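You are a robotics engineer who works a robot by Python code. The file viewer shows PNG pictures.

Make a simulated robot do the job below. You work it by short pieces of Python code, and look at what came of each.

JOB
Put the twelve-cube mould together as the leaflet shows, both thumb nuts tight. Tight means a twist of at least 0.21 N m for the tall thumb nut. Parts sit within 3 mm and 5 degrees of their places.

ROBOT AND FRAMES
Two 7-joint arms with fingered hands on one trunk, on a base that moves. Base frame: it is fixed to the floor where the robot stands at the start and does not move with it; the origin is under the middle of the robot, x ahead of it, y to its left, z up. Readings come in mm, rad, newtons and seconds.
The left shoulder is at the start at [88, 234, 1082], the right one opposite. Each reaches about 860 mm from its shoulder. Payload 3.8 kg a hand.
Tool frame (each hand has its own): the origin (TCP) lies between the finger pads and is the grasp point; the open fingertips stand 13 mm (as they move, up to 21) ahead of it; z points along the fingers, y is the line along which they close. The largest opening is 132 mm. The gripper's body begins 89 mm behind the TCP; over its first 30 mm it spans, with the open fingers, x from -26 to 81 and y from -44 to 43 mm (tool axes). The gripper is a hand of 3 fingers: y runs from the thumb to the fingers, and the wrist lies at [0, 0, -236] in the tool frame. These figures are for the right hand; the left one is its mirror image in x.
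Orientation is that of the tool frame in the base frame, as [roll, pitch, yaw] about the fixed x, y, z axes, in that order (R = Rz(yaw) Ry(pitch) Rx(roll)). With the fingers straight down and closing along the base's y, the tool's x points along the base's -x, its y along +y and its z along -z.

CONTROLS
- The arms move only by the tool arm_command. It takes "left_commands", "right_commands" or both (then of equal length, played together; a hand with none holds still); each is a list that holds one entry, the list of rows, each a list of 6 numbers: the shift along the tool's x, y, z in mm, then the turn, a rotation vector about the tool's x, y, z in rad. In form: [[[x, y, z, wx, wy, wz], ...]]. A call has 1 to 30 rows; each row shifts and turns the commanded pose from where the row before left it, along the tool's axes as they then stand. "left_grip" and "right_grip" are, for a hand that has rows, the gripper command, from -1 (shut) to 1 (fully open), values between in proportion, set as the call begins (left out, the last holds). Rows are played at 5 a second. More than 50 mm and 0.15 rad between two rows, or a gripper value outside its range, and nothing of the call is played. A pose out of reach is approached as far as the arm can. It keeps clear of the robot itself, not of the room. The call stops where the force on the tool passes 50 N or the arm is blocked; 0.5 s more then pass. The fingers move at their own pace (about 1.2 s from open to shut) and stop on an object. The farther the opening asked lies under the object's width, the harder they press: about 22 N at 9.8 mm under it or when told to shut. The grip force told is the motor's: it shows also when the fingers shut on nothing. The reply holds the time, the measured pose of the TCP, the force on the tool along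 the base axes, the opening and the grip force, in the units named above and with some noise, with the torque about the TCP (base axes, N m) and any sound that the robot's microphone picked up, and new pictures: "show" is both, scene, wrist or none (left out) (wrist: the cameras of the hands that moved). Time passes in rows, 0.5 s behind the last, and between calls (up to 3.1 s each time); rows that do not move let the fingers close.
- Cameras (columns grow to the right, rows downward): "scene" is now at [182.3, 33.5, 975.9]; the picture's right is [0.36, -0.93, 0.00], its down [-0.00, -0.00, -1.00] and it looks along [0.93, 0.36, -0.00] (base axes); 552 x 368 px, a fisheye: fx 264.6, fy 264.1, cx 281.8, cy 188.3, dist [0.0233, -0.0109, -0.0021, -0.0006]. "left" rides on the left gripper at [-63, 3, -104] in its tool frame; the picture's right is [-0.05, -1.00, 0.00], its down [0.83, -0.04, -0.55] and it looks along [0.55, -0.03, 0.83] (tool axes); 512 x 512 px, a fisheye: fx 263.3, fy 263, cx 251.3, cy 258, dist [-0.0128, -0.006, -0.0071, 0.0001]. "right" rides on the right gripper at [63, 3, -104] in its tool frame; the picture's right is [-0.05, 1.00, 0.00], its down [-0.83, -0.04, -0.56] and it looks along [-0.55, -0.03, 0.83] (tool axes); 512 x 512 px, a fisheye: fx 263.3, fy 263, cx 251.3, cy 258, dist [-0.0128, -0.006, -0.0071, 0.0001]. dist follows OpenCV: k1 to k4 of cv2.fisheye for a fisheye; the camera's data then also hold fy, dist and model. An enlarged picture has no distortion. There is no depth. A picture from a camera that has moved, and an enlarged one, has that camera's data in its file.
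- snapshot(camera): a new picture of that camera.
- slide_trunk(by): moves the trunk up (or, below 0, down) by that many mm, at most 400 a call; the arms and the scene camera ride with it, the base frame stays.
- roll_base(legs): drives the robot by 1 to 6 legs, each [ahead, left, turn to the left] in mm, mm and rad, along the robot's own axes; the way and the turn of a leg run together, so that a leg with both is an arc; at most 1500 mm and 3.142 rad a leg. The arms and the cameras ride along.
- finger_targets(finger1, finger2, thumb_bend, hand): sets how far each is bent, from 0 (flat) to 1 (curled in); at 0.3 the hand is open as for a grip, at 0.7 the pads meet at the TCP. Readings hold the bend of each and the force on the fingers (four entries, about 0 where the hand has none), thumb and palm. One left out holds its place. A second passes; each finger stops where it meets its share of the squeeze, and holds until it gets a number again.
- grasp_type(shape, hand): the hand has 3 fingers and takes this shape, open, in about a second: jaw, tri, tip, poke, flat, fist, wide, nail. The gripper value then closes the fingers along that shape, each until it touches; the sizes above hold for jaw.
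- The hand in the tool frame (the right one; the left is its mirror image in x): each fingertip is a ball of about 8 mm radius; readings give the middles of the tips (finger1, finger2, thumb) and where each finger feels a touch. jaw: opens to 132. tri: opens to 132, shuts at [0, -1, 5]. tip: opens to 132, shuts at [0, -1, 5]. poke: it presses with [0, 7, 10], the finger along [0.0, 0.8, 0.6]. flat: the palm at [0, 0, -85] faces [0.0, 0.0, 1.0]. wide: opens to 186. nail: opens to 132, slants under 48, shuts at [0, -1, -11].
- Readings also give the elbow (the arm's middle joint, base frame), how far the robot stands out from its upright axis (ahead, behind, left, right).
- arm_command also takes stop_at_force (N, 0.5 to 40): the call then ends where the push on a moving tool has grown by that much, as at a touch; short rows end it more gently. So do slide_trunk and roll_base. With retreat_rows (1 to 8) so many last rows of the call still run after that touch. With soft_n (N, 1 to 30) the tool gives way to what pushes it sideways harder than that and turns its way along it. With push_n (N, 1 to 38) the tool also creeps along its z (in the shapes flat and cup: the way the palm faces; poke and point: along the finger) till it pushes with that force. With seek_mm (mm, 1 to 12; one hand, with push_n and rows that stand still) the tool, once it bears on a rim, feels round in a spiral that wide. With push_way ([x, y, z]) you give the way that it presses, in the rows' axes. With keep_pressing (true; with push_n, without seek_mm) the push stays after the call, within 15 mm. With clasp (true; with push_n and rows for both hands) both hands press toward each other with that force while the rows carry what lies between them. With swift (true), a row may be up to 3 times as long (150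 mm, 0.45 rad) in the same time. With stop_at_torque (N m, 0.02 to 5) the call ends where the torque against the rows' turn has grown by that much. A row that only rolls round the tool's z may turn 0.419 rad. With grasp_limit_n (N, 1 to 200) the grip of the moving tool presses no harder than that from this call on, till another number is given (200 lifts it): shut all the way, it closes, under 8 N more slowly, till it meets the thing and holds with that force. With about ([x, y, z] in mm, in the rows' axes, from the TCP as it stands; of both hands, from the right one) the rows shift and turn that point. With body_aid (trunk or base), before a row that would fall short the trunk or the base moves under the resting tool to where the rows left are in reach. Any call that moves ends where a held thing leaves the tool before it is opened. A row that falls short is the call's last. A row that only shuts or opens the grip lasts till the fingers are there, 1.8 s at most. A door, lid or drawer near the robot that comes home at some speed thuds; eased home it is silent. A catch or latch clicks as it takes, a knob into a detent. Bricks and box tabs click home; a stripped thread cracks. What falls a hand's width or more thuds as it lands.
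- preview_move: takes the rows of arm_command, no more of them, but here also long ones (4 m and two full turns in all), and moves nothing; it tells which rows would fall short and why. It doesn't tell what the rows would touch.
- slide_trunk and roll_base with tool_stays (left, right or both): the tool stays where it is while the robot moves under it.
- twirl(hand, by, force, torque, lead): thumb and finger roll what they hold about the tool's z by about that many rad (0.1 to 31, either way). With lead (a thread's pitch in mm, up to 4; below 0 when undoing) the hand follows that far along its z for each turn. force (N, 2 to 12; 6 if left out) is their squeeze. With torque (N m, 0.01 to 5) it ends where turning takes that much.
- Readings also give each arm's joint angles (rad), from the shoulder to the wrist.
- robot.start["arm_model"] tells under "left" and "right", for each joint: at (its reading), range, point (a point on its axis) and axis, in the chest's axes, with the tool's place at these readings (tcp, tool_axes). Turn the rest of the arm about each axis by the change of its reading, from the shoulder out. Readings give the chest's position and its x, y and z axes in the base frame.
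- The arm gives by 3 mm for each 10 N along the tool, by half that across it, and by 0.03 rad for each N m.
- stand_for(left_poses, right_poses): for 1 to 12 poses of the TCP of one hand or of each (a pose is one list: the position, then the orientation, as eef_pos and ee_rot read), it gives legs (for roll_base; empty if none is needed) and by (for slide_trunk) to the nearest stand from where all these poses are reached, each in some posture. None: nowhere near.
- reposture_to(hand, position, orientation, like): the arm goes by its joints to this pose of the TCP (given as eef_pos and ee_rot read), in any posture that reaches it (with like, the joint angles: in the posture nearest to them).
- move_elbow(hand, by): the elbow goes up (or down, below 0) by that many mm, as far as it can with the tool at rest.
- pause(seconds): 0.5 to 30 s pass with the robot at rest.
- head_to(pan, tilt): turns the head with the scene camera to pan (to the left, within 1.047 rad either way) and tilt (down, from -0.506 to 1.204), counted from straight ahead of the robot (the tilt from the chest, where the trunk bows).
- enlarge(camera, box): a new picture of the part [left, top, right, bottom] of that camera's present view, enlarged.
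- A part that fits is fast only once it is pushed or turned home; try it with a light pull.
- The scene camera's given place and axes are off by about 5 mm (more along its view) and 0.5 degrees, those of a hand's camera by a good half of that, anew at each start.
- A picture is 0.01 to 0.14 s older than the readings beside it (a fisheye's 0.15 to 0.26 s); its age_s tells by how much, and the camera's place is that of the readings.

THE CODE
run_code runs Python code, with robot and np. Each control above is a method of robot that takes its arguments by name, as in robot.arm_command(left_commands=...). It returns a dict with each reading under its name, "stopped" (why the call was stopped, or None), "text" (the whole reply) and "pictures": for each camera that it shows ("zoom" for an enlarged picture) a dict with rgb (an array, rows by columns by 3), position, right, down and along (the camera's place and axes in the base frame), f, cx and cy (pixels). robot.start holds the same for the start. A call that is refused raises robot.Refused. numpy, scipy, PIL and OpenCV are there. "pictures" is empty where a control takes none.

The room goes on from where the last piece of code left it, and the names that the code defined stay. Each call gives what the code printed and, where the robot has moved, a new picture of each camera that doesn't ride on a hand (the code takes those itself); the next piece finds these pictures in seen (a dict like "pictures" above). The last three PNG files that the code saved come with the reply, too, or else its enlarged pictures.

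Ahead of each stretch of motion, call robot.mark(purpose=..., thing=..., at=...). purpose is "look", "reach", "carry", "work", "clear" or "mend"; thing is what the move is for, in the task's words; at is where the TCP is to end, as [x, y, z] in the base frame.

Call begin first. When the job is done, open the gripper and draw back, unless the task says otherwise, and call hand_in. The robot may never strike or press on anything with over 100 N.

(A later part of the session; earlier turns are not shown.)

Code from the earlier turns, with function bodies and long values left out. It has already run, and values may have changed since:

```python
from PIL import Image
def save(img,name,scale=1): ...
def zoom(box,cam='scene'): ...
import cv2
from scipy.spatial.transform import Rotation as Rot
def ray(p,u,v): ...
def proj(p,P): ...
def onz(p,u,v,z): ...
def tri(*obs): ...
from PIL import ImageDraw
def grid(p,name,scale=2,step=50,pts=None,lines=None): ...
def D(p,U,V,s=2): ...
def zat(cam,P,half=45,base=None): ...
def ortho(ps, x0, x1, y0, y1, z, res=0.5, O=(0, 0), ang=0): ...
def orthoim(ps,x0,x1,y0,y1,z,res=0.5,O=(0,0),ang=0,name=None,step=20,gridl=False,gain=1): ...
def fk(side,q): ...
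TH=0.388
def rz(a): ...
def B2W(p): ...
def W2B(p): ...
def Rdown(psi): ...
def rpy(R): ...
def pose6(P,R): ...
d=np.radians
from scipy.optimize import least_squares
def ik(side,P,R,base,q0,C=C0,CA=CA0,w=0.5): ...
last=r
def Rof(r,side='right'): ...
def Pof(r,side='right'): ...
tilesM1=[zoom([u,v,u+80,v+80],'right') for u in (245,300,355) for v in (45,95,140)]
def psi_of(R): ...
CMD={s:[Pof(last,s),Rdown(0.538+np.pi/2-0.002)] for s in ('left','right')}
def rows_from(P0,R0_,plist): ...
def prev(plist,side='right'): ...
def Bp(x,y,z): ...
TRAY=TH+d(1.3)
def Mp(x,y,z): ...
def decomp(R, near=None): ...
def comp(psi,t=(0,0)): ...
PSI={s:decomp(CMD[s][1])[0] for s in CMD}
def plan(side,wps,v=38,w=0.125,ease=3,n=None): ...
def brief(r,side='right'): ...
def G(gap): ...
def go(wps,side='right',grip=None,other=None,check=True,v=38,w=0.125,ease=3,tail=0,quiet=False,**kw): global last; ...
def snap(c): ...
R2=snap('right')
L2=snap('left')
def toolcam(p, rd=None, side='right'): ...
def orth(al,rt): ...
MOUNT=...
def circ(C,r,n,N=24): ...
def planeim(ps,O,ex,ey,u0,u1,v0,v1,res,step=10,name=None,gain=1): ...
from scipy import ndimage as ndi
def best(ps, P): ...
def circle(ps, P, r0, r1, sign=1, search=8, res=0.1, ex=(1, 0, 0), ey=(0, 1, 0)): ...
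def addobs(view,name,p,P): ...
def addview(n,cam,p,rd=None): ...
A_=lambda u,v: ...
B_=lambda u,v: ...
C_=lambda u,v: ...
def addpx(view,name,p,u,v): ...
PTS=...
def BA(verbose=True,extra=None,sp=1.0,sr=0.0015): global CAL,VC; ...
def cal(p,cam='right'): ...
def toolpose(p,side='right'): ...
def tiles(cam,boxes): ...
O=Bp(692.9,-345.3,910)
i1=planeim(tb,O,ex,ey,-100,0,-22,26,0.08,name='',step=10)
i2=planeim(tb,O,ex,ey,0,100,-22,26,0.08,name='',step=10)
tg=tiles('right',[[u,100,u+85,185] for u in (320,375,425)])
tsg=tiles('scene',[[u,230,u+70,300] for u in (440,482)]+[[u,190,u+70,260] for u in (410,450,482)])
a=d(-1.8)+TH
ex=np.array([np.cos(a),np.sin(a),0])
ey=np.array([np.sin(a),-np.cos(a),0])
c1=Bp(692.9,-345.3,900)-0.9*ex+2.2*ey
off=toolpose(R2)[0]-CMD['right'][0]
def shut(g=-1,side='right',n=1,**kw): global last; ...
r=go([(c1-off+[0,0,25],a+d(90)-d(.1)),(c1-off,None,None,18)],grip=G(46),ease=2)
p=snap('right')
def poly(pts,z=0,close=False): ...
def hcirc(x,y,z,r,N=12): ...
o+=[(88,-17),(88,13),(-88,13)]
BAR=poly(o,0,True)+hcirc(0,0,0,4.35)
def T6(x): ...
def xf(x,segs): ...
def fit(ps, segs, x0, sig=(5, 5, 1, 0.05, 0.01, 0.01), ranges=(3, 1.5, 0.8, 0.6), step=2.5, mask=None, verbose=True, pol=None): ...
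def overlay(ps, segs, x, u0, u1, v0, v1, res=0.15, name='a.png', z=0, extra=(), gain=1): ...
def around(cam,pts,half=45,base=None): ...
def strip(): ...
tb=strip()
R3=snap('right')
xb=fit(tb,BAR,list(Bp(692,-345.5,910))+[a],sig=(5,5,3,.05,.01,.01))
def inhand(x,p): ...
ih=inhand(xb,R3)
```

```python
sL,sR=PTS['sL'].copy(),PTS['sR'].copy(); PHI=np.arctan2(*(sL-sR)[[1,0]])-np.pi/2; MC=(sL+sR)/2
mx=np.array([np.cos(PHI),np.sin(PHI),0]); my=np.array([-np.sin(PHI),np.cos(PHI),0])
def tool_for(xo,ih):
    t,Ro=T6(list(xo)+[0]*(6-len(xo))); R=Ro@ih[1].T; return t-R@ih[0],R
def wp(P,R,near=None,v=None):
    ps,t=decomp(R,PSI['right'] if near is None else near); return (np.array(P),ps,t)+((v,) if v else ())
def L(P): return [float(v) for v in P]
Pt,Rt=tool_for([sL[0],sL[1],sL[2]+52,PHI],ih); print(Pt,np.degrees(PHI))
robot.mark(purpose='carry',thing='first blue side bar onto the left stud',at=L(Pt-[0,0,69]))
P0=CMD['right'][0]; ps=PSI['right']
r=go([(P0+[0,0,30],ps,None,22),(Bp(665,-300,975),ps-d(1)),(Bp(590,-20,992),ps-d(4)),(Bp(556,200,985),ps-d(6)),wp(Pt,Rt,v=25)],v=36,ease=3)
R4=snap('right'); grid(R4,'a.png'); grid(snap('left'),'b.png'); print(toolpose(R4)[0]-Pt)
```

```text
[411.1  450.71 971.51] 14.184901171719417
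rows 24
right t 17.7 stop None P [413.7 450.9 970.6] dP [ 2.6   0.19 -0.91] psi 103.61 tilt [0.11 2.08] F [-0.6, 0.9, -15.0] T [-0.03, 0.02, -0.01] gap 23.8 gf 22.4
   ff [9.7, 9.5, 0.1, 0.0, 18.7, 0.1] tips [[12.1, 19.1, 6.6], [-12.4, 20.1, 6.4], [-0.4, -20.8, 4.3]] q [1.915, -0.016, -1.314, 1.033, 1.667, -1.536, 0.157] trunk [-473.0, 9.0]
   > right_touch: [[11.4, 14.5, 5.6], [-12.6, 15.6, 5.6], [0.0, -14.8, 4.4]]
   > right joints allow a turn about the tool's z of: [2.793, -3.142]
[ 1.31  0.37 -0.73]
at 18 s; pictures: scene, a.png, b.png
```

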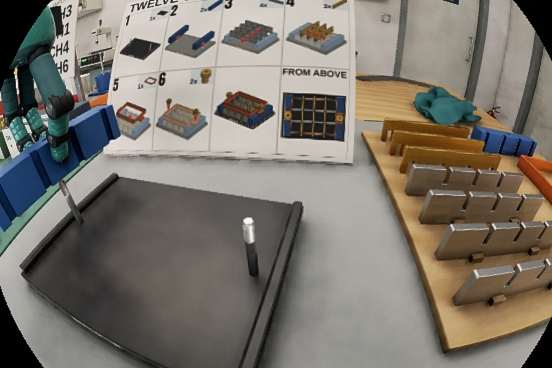

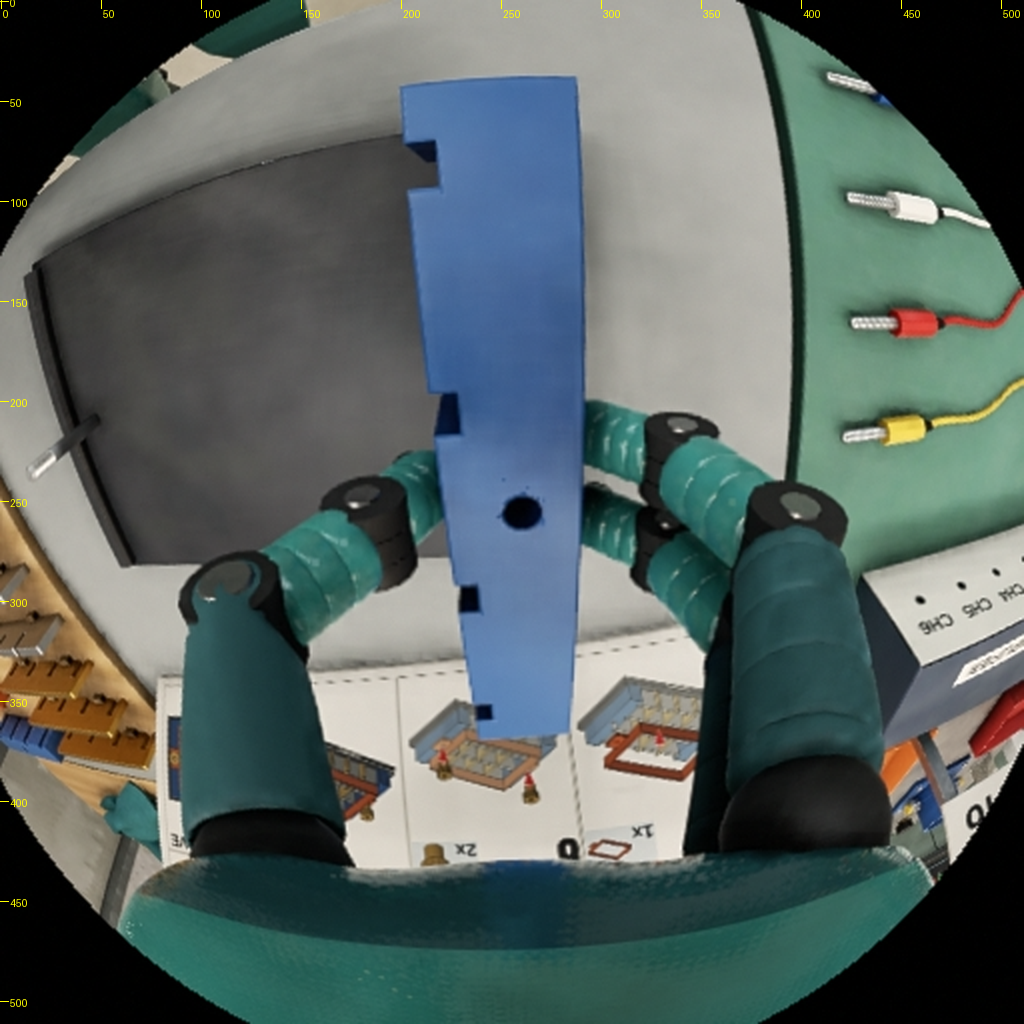

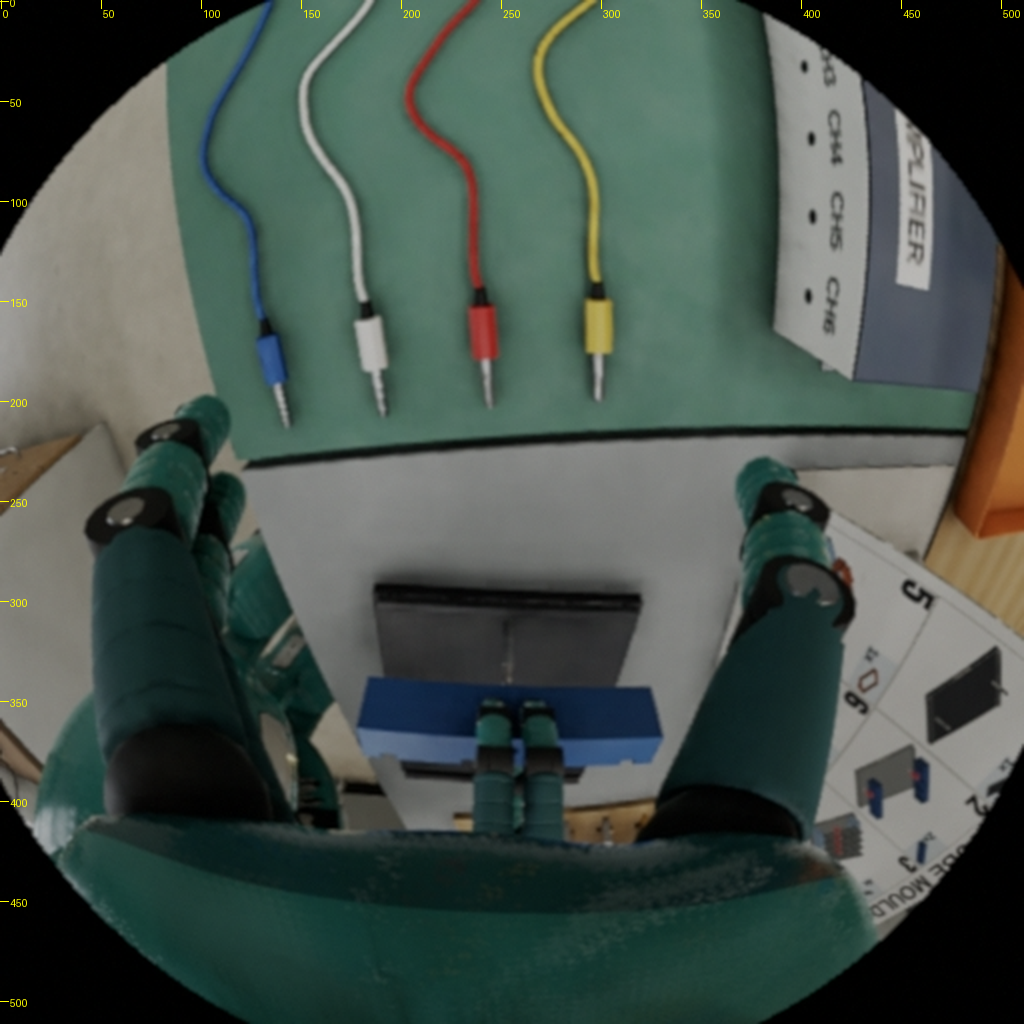

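```python
tb=strip(); P,R=toolpose(R4); x0=list(P+R@ih[0]-[0,0,2.5])+[PHI]
xb=fit(tb,BAR,x0,sig=(5,5,4,.05,.03,.03),ranges=(4,2,1,.6)); ih=inhand(xb,R4); print(ih[0])
tM1=[cal(p) for p in tilesM1]
tm4=tiles('right',[[u,v,u+100,v+100] for u in (0,60,125) for v in (45,120,200)])
planeim(tM1,Mp(0,0,873.2),-my,-mx,-140,140,-102,102,0.2,name='a.png',gain=1.5,step=10)
planeim(tm4,Mp(0,0,873.2),-my,-mx,-140,140,-102,102,0.2,name='b.png',gain=1.5,step=10)
sc=around('scene',[sL+[0,0,10]],50); grid(sc[0],'c.png',lines=xf(xb,BAR+[(a_-[0,0,40],b_-[0,0,40]) for a_,b_ in BAR]),pts=[sL])
```

```text
fit [412.82 453.24 978.55] yaw 13.92 tilt [-35.6   -9.85] n 196 of 196 inl 194 med 0.00
[-0.9   2.   -7.77]
at 18 s; pictures: a.png, b.png, c.png
```

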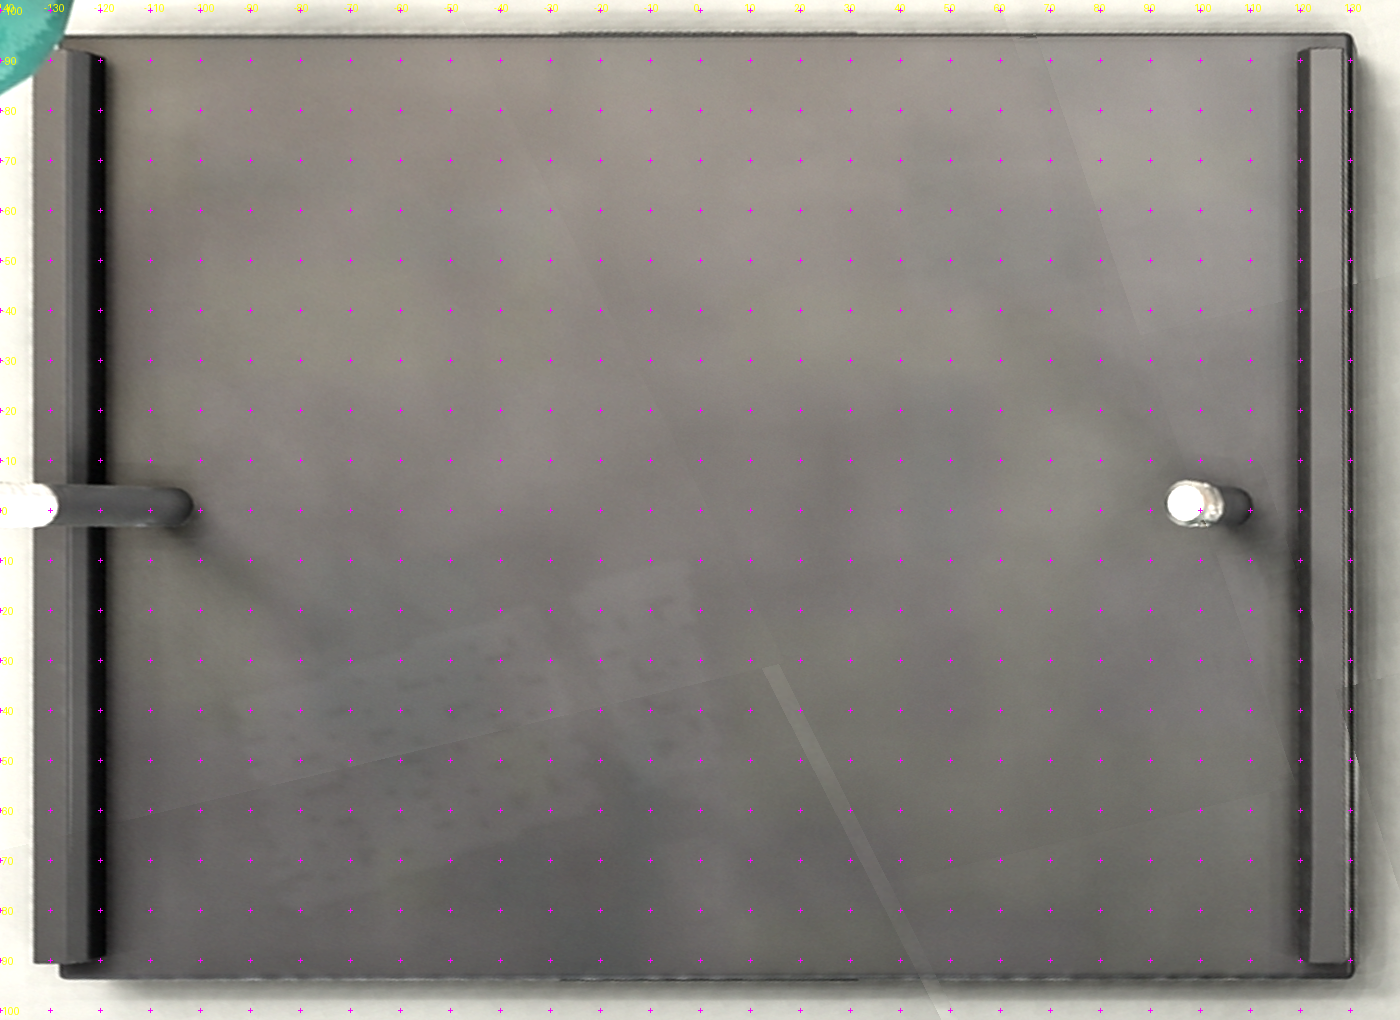

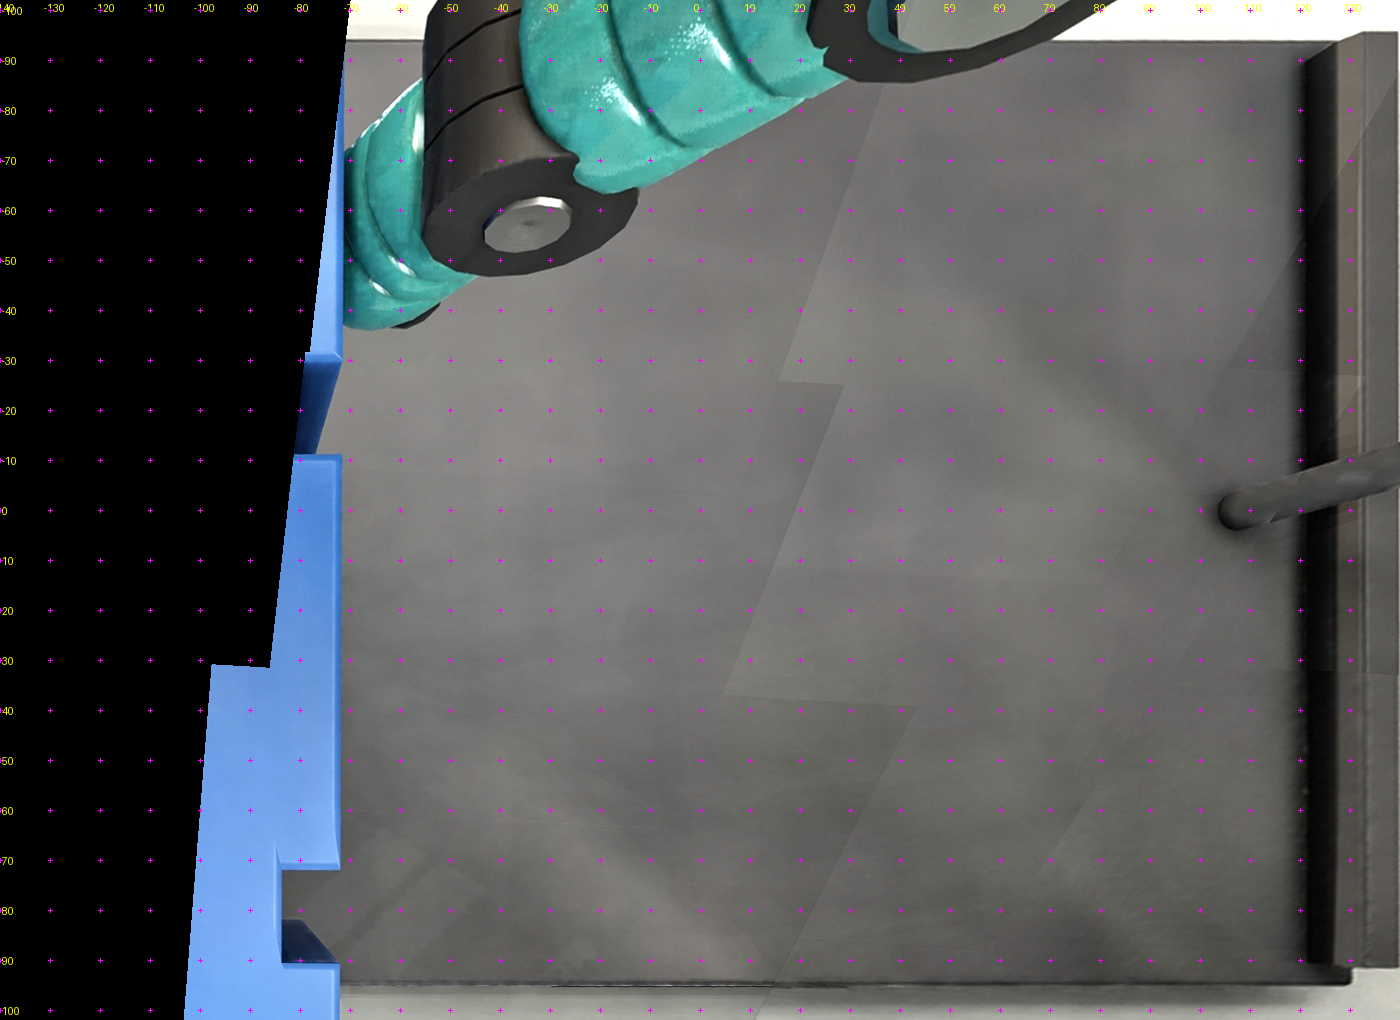

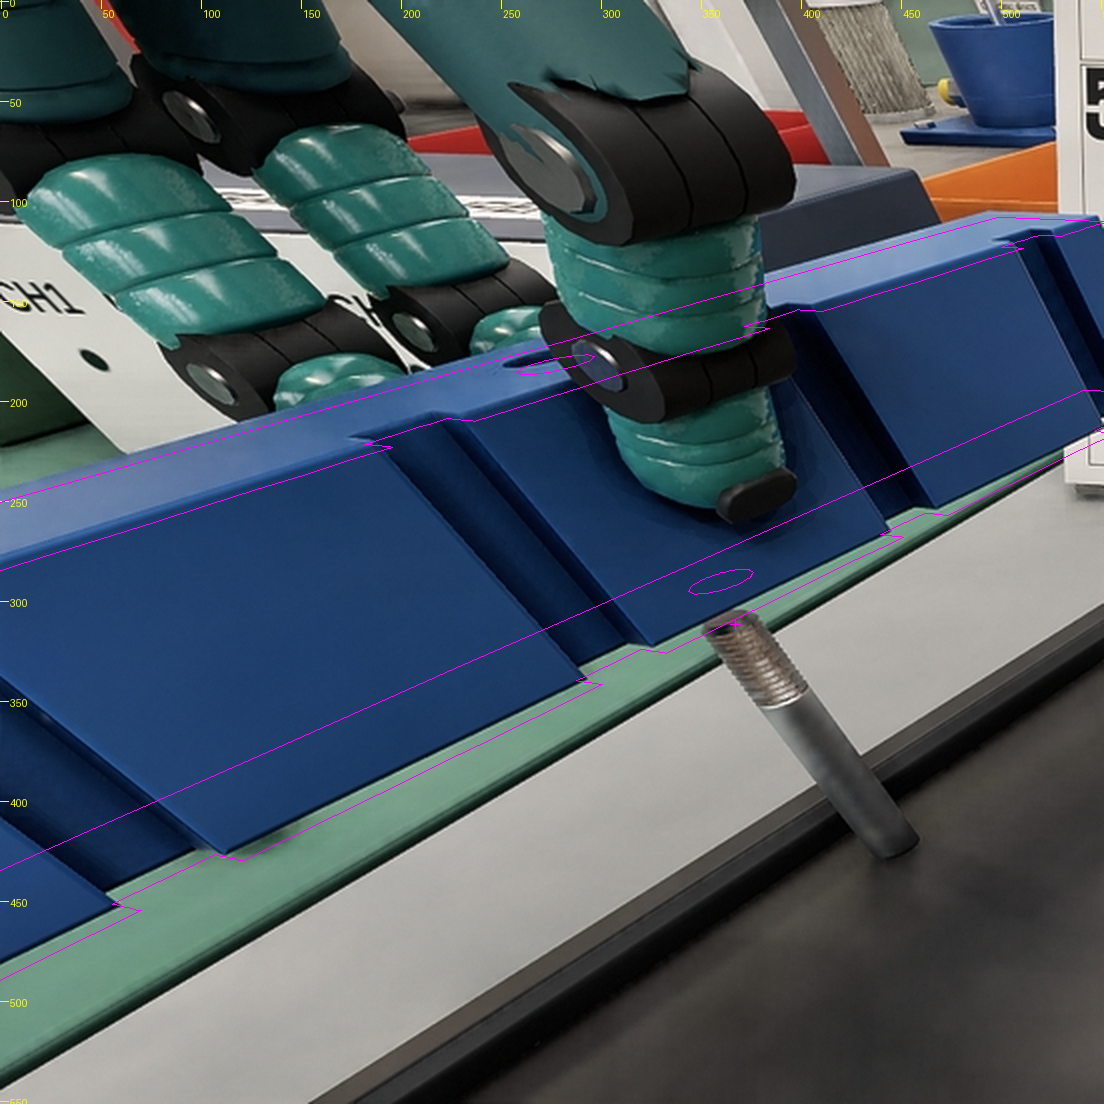

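```python
def boxedges(x0,x1,y0,y1,z0,z1,top=True,bot=True,vert=True):
    c=[(x0,y0),(x1,y0),(x1,y1),(x0,y1)]; s=[]
    if top: s+=poly(c,z1,True)
    if bot: s+=poly(c,z0,True)
    if vert: s+=[(np.array([*p,z0],float),np.array([*p,z1],float)) for p in c]
    return s
def mkmask(objs,eps=0.25):
    # objs: list of (pose x, boxes)
    Bx=[(T6(x),np.array(b,float)) for x,b in objs]
    def m(W,p):
        for (t,R),b in Bx:
            o=R.T@(W-t); dv=R.T@(p['position']-W); dv=np.where(abs(dv)<1e-9,1e-9,dv)
            t0=(b[:,0::2]+eps-o)/dv; t1=(b[:,1::2]-eps-o)/dv
            lo=np.minimum(t0,t1).max(1); hi=np.maximum(t0,t1).min(1)
            if np.any((hi>np.maximum(lo,0))&(lo<1)): return False
        return True
    return m
def cylsil(x,c,r,z0,z1,cam):
    t,R=T6(x); q=R.T@(cam-t); v=q[:2]-np.array(c); D_=np.linalg.norm(v); v/=D_; n=np.array([-v[1],v[0]]); s=r/D_; out=[]
    for sg in (1,-1):
        p=np.array(c)+r*(s*v+sg*np.sqrt(1-s*s)*n); out.append((np.array([*p,z0]),np.array([*p,z1])))
    return out
BARBOX=[[-88,88,-11.5,13,-40,0]]+[[a_,b_,-17,0,-40,0] for a_,b_ in ((-88,-76.4),(-67.6,-28.4),(-19.6,19.6),(28.4,67.6),(76.4,88))]
BARF=BAR+poly(o,-40,True)+[(np.array([*p,-40.]),np.array([*p,0.])) for p in o if p[1]!=-11.5]
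MBOX=[[-94,94,-130,130,-12,0],[-90,90,119.4,127.4,0,6],[-90,90,-127.4,-119.4,0,6],[-90,90,121.4,127.4,0,8],[-90,90,-127.4,-121.4,0,8]]
def MOULD(x,cam,studs=(1,-1),z0=2):
    s=poly([(-94,-118),(-94,118)])+poly([(94,-118),(94,118)])
    for k in studs: s+=cylsil(x,(0,106*k),4,z0,38,cam)+hcirc(0,106*k,56.5,3,8)
    return s
xm=np.array([MC[0],MC[1],873.7,PHI,0,0])
Sc=cal(snap('scene'),'scene')
ts=tiles('scene',[[u,v,u+90,v+90] for u,v in ((0,90),(45,85),(0,150),(40,160),(15,230),(70,265),(130,278),(100,150),(160,160),(220,170),(205,205),(220,278))])
xbs=fit(ts,BARF,xb,sig=(3,3,3,.01,.01,.01),mask=mkmask([(xb,BARBOX)]))
def studonly(x,cam,k=1): return cylsil(x,(0,106*k),4,2,38,cam)+hcirc(0,106*k,56.5,3,8)
xms=fit(ts,MOULD(xm,Sc['position']),xm,sig=(3,3,3,.01,.01,.01),step=1.5)
def rel(xb,xm,k=1):
    t,R=T6(xm); tb_,Rb=T6(xb); return R.T@(tb_+Rb@[0,0,-40]-t)-[0,106*k,56.5]
print('scene rel',rel(xbs,xms))
xmr=fit(tm4,MOULD(xm,tm4[0]['position'],(-1,)),xm,sig=(3,3,2,.01,.003,.003),step=1.5,mask=mkmask([(xb,BARBOX)])); print('right rel',rel(xb,xmr))
Lc=cal(snap('left'),'left'); tl=tiles('left',[[u,v,u+85,v+85] for u in (172,215,255) for v in (280,325)])
xbl=fit(tl,BARF,xb,sig=(4,4,3,.01,.01,.01),mask=mkmask([(xb,BARBOX)]))
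xml=fit(tl,MOULD(xm,Lc['position'],(1,)),xm,sig=(3,3,2,.01,.003,.003),step=1.5,mask=mkmask([(xb,BARBOX)])); print('left rel',rel(xbl,xml))
grid(ts[3],'a.png',lines=xf(xbs,BARF)+xf(xms,MOULD(xms,Sc['position'])))
grid(tl[2],'b.png',lines=xf(xbl,BARF)+xf(xml,MOULD(xml,Lc['position'])))
grid(ts[10],'c.png',lines=xf(xms,MOULD(xms,Sc['position'])))
```

```text
fit [412.04 454.68 979.66] yaw 13.87 tilt [-36.56 -12.65] n 236 of 572 inl 221 med 0.01
fit [435.25 347.66 877.15] yaw 13.55 tilt [-11.13   0.95] n 417 of 442 inl 355 med 0.06
scene rel [2.45 1.27 7.19]
fit [436.66 349.61 874.75] yaw 14.20 tilt [0.73 4.77] n 277 of 378 inl 222 med 0.09
right rel [ 2.07 -1.06  7.14]
fit [411.45 453.78 978.53] yaw 14.11 tilt [-33.66 -12.65] n 262 of 572 inl 243 med 0.05
fit [435.24 353.4  875.  ] yaw 14.28 tilt [ 0.83 -4.1 ] n 190 of 378 inl 186 med 0.01
left rel [ 2.13 -4.3   7.07]
at 18 s; pictures: a.png, b.png, c.png
```

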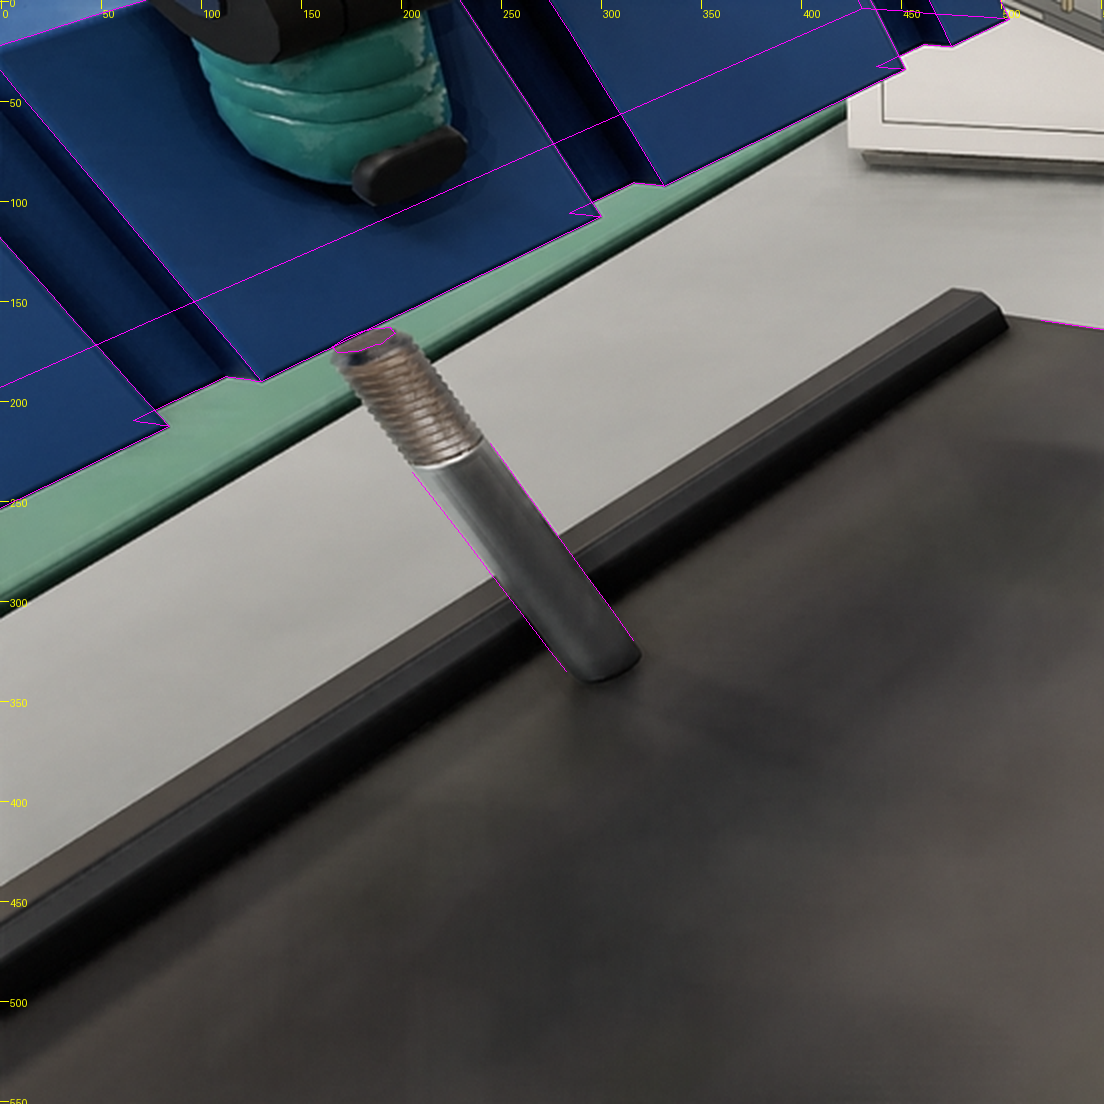

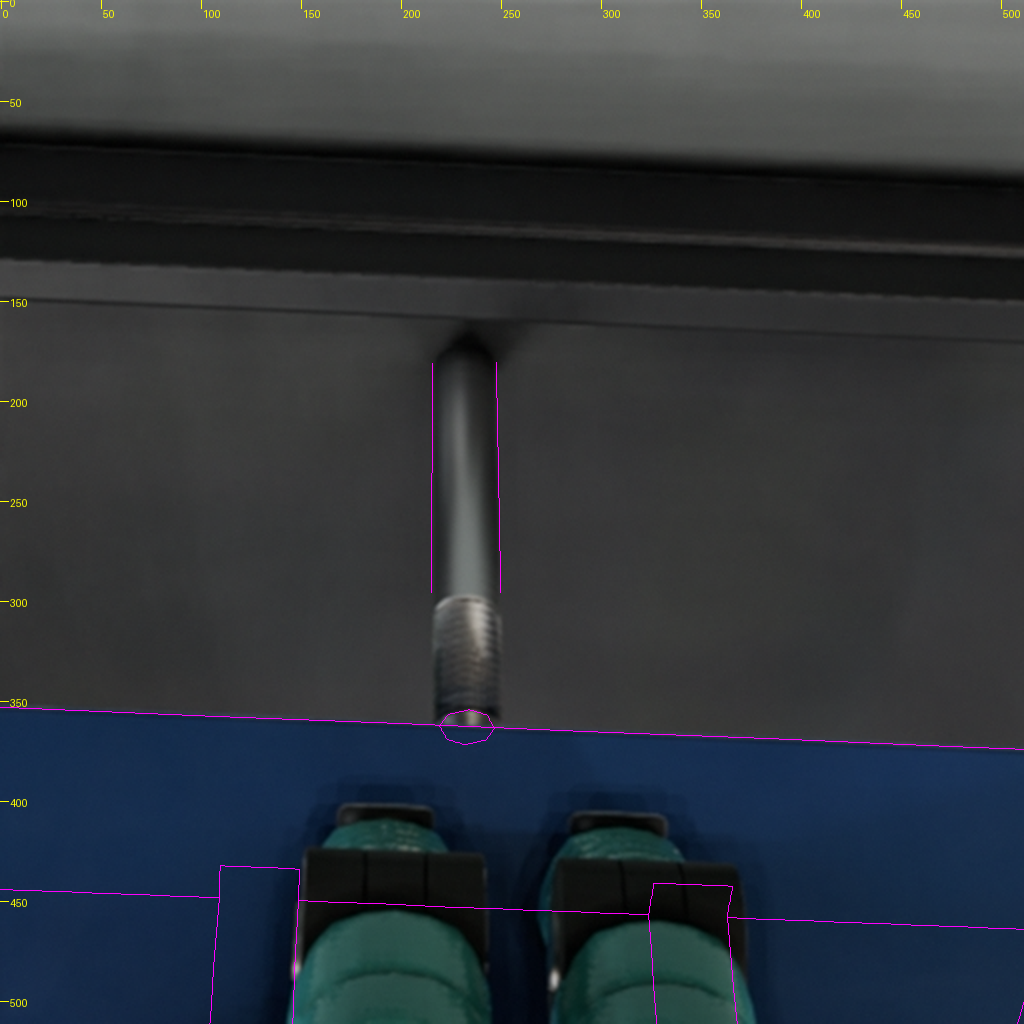

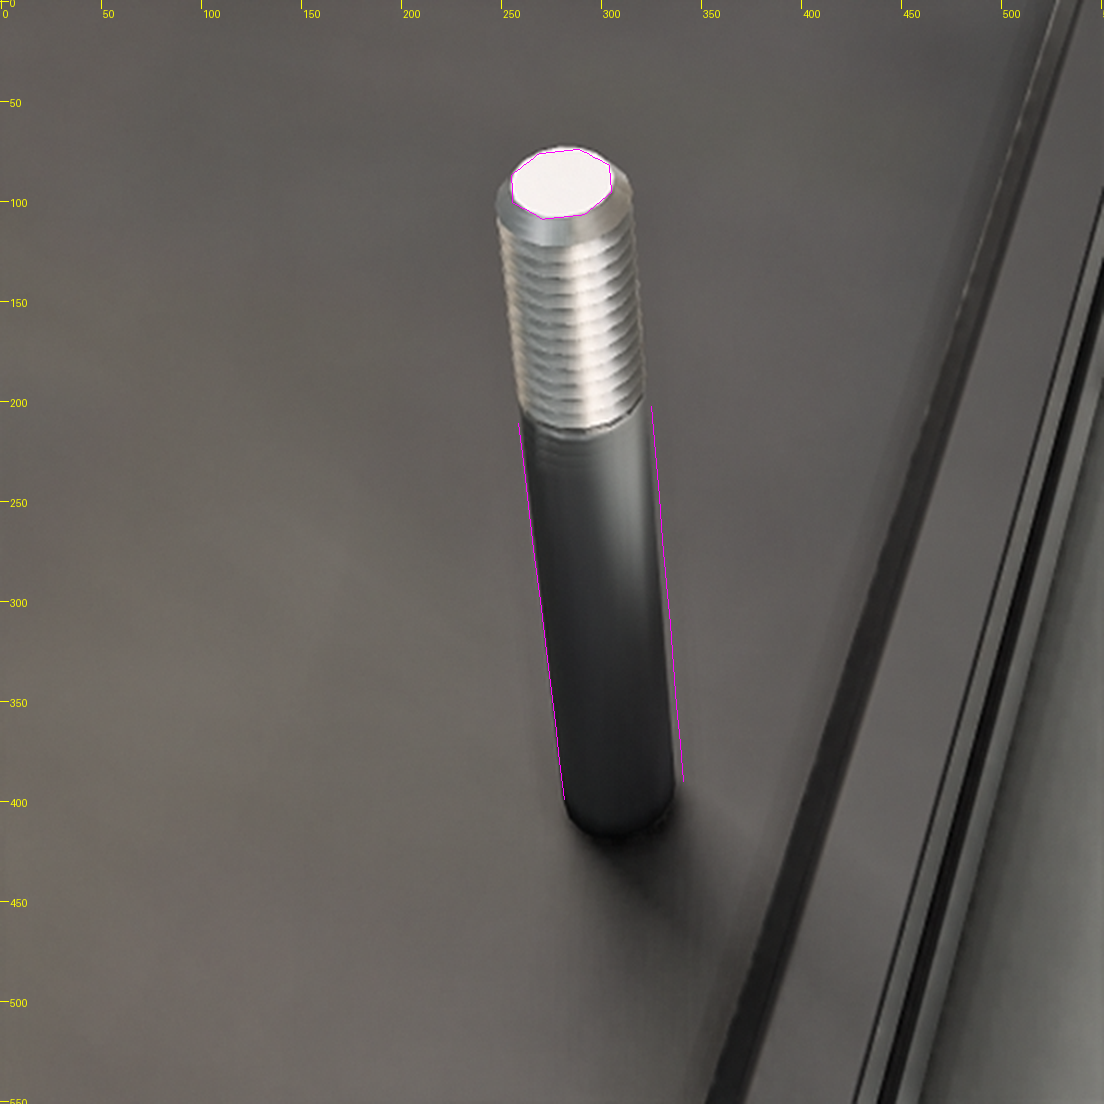

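```python
def reframe(p,xa,xb_):
    # move camera p so that the object seen at xa lies at xb_
    ta,Ra=T6(xa); tb_,Rb=T6(xb_); Rr=Rb@Ra.T; q=dict(p); q['position']=tb_+Rr@(p['position']-ta)
    for k in ('right','down','along'): q[k]=Rr@p[k]
    return q
ps_=reframe(ts[3],xbs,xb); pl_=reframe(tl[2],xbl,xb)
Xr,e=tri(D(ps_,448,451),D(pl_,467.5,615)); print('ring',Xr,e)
print('base',tri(D(ps_,604,663),D(pl_,465,368)))
dv=ray(ps_,*D(ps_,369,340)[1:]); t=((Xr-ps_['position'])[:2]@dv[:2])/(dv[:2]@dv[:2]); print('top',ps_['position']+t*dv)
tb_,Rb=T6(xb); bot=tb_+Rb@[0,0,-40]; print('hole bottom',bot,'rel',(bot-Xr)@mx,(bot-Xr)@my, sL)
```

```text
ring [411.48 451.74 913.  ] [0. 0.]
base (array([411.29, 451.84, 874.18]), array([0.1, 0.1]))
top [411.8  451.68 930.5 ]
hole bottom [413.22 451.81 938.57] rel 1.7089365710014948 -0.35349155941025345 [411.35 452.5  930.22]
at 18 s; pictures: none, as the robot has not moved
```

```python
def aim(xnow,xt,p=None):
    # commanded pose that takes the held thing from xnow to xt
    ta,Ra=T6(list(xnow)+[0]*(6-len(xnow))); tb_,Rb=T6(list(xt)+[0]*(6-len(xt))); Rr=Rb@Ra.T
    P,R=toolpose(p or snap('right')); Pn=tb_+Rr@(P-ta)
    return CMD['right'][0]+(Pn-P),Rr@CMD['right'][1]
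def barnow(ih,model=None):
    p=snap('right'); P,R=toolpose(p); Ro=R@ih[1]; x0=list(P+R@ih[0])+list(yt(Ro))
    x=fit(strip(),model or BAR,x0,sig=(5,5,4,.05,.03,.03),ranges=(3,1.5,.8,.6)); return x,inhand(x,p),p
def yt(Ro):
    z=Ro[:,2]; ax=np.cross([0,0,1.],z); Rr=Rot.from_rotvec(-ax).as_matrix()@Ro; return np.array([np.arctan2(Rr[1,0],Rr[0,0]),ax[0],ax[1]])
SL=np.array([411.45,451.75,930.5])
r=go([wp(*aim(xb,[SL[0],SL[1],SL[2]+42.5,PHI],R4))],v=5,w=0.02,ease=1)
xb,ih,p=barnow(ih); tb_,Rb=T6(xb); bot=tb_+Rb@[0,0,-40]; print(ih[0],'rel',(bot-SL)@mx,(bot-SL)@my,bot[2]-SL[2])
```

```text
rows 3
right t 18.6 stop None P [411.9 449.7 964.4] dP [ 2.24  0.2  -1.5 ] psi 103.73 tilt [36.5  4.8] F [0.0, -0.5, -15.4] T [-0.01, 0.01, -0.01] gap 23.6 gf 21.7
   ff [9.6, 9.5, 0.1, 0.0, 19.1, 0.0] tips [[12.1, 19.1, 6.6], [-12.4, 20.1, 6.4], [-0.4, -20.8, 4.3]] q [1.895, 0.016, -1.328, 1.103, 1.651, -1.487, 0.192] trunk [-473.0, 9.0]
   > right_touch: [[10.5, 15.2, 4.3], [-12.3, 14.6, 6.7], [-0.1, -15.7, 3.7]]
   > right joints allow a turn about the tool's z of: [2.793, -3.142]
fit [412.13 452.03 972.07] yaw 13.90 tilt [-2.28 -3.34] n 196 of 196 inl 195 med 0.00
[-0.9   1.98 -7.65] rel 0.8325888171920436 -0.013813102507641544 1.5696360293753742
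at 19 s; pictures: scene, 183_zoom.png, 184_zoom.png, 185_zoom.png
```

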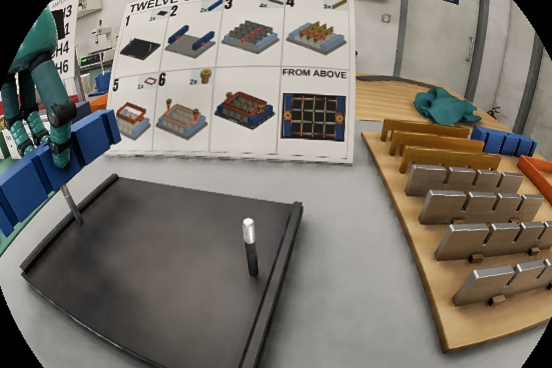

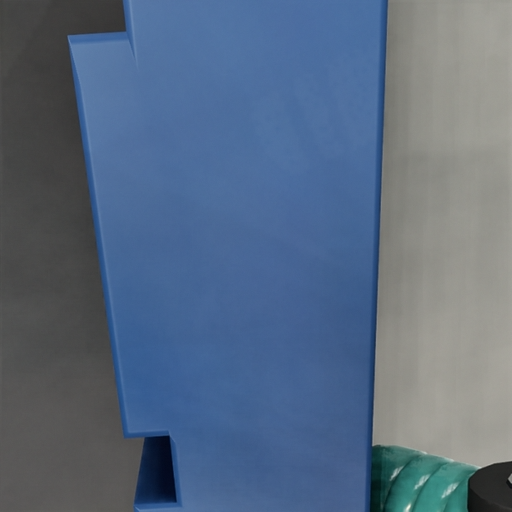

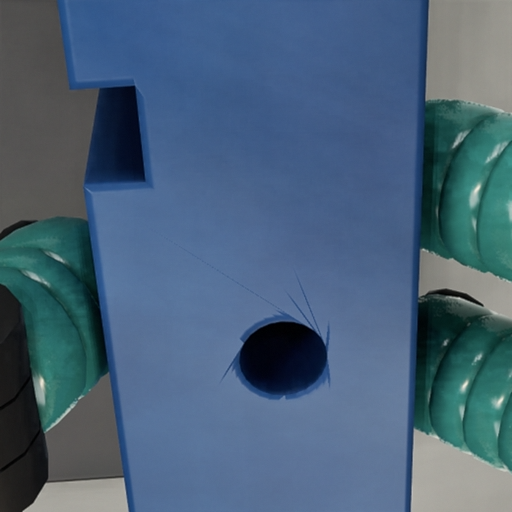

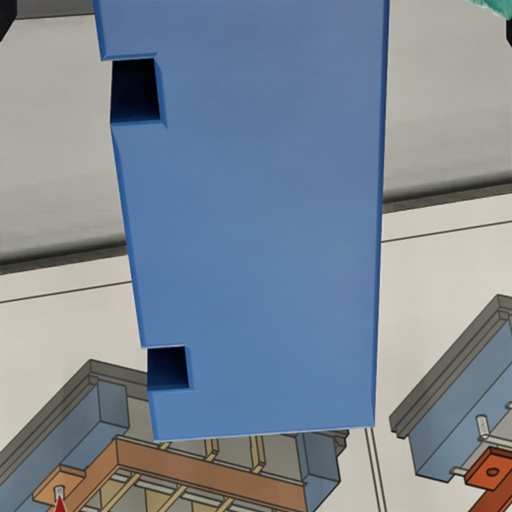

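```python
def resync(off=None):
    P,R=toolpose(snap('right'))
    CMD['right']=[P-(OFF[0] if off is None else off),OFF[1].T@R]; PSI['right']=decomp(CMD['right'][1],PSI['right'])[0]
def getoff():
    global OFF
    P,R=toolpose(snap('right')); OFF=(P-CMD['right'][0],R@CMD['right'][1].T); return OFF
def show(*names):
    pass
getoff()
Pa,Ra=aim(xb,[SL[0],SL[1],xb[2]-0.3,PHI],p)
rows=rows_from(*CMD['right'],[(Pa,Ra),(Pa-[0,0,1],Ra),(Pa-[0,0,3],Ra),(Pa-[0,0,6],Ra)]+[(Pa-[0,0,6+5*i],Ra) for i in range(1,12)])
def play(rows,side='right',**kw):
    global last
    last=robot.arm_command(**{side+'_commands':[rows]},**kw)
    P,R=CMD[side]
    for w_ in rows: P=P+R@w_[:3]; R=R@Rot.from_rotvec(w_[3:]).as_matrix()
    CMD[side]=[P,R]; PSI[side]=decomp(R,PSI[side])[0]; brief(last,side); return last
r=play(rows,stop_at_force=12)
xb,ih,p=barnow(ih); print(ih[0]); grid(p,'a.png')
```

```text
right t 22.0 stop None P [410.8 449.5 905.2] dP [1.83 0.27 0.6 ] psi 104.19 tilt [44.2  11.17] F [0.6, 1.3, -9.6] T [-0.03, -0.01, 0.02] gap 23.6 gf 22.4
   ff [10.0, 10.1, 0.0, 0.0, 19.0, 0.1] tips [[12.1, 19.1, 6.6], [-12.4, 20.1, 6.4], [-0.4, -20.8, 4.3]] q [1.794, -0.019, -1.393, 1.093, 1.581, -1.401, 0.183] trunk [-473.0, 9.0]
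   > right_touch: [[10.7, 15.5, 5.3], [-11.6, 14.7, 6.0], [0.6, -14.5, 3.7]]
   > right joints allow a turn about the tool's z of: [2.793, -3.142]
fit [412.36 451.18 913.06] yaw 14.42 tilt [3.33 0.42] n 196 of 196 inl 184 med 0.00
[-0.95  2.05 -7.5 ]
at 22 s; pictures: scene, a.png
```

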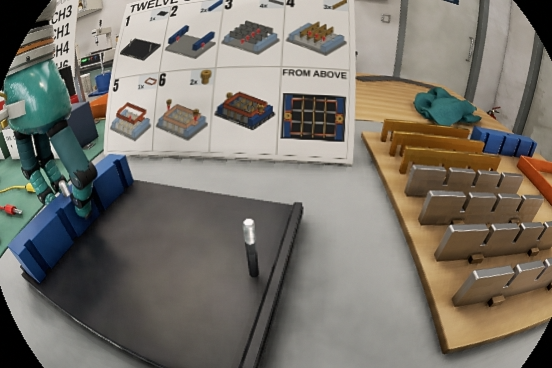

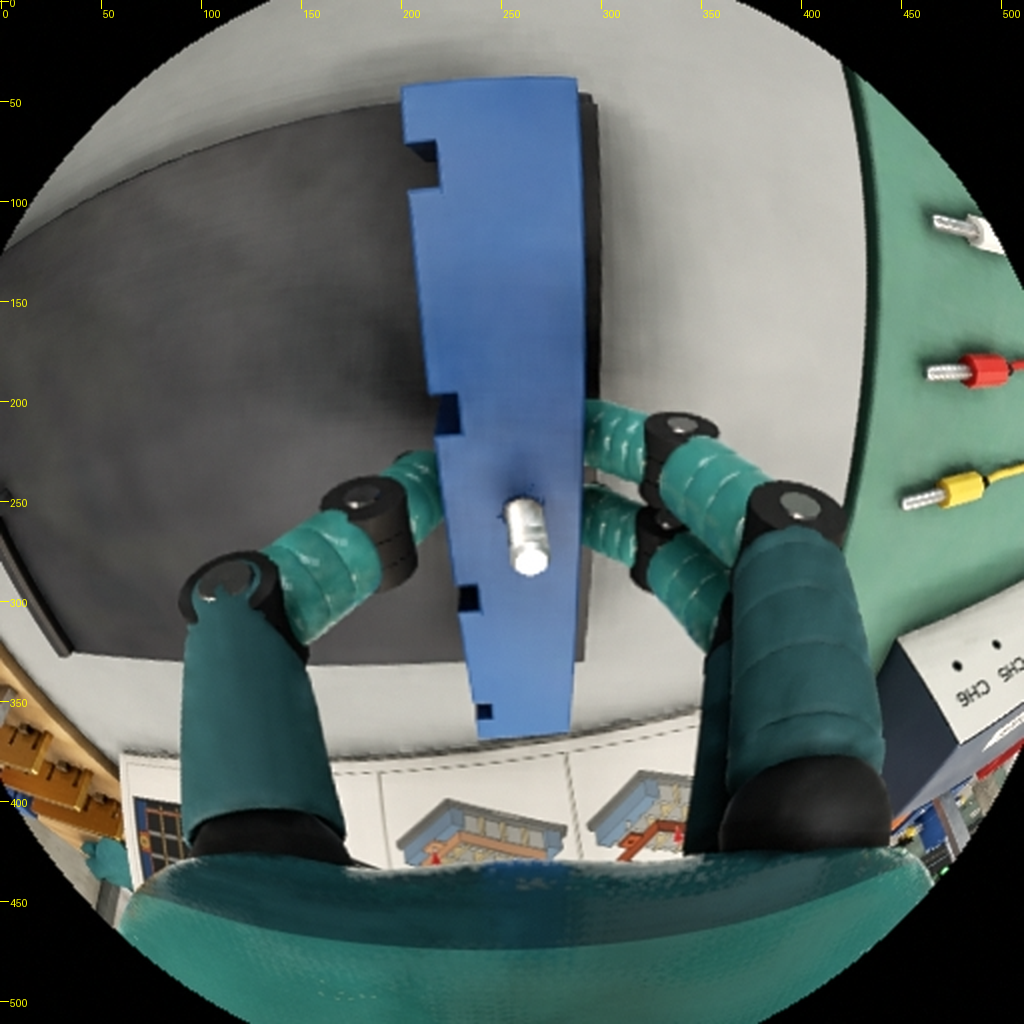

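```python
z1=cal(zoom([0,140,140,290]),'scene'); grid(z1,'a.png')
z2=cal(zoom([180,265,330,415],'left'),'left'); grid(z2,'b.png')
z3=around('right',[SL],40)[0]; t,R=T6(xb); grid(z3,'c.png',lines=xf(xb,hcirc(0,0,16.5,3)+hcirc(0,0,0,4.3)))
```

```text
at 22 s; pictures: a.png, b.png, c.png
```

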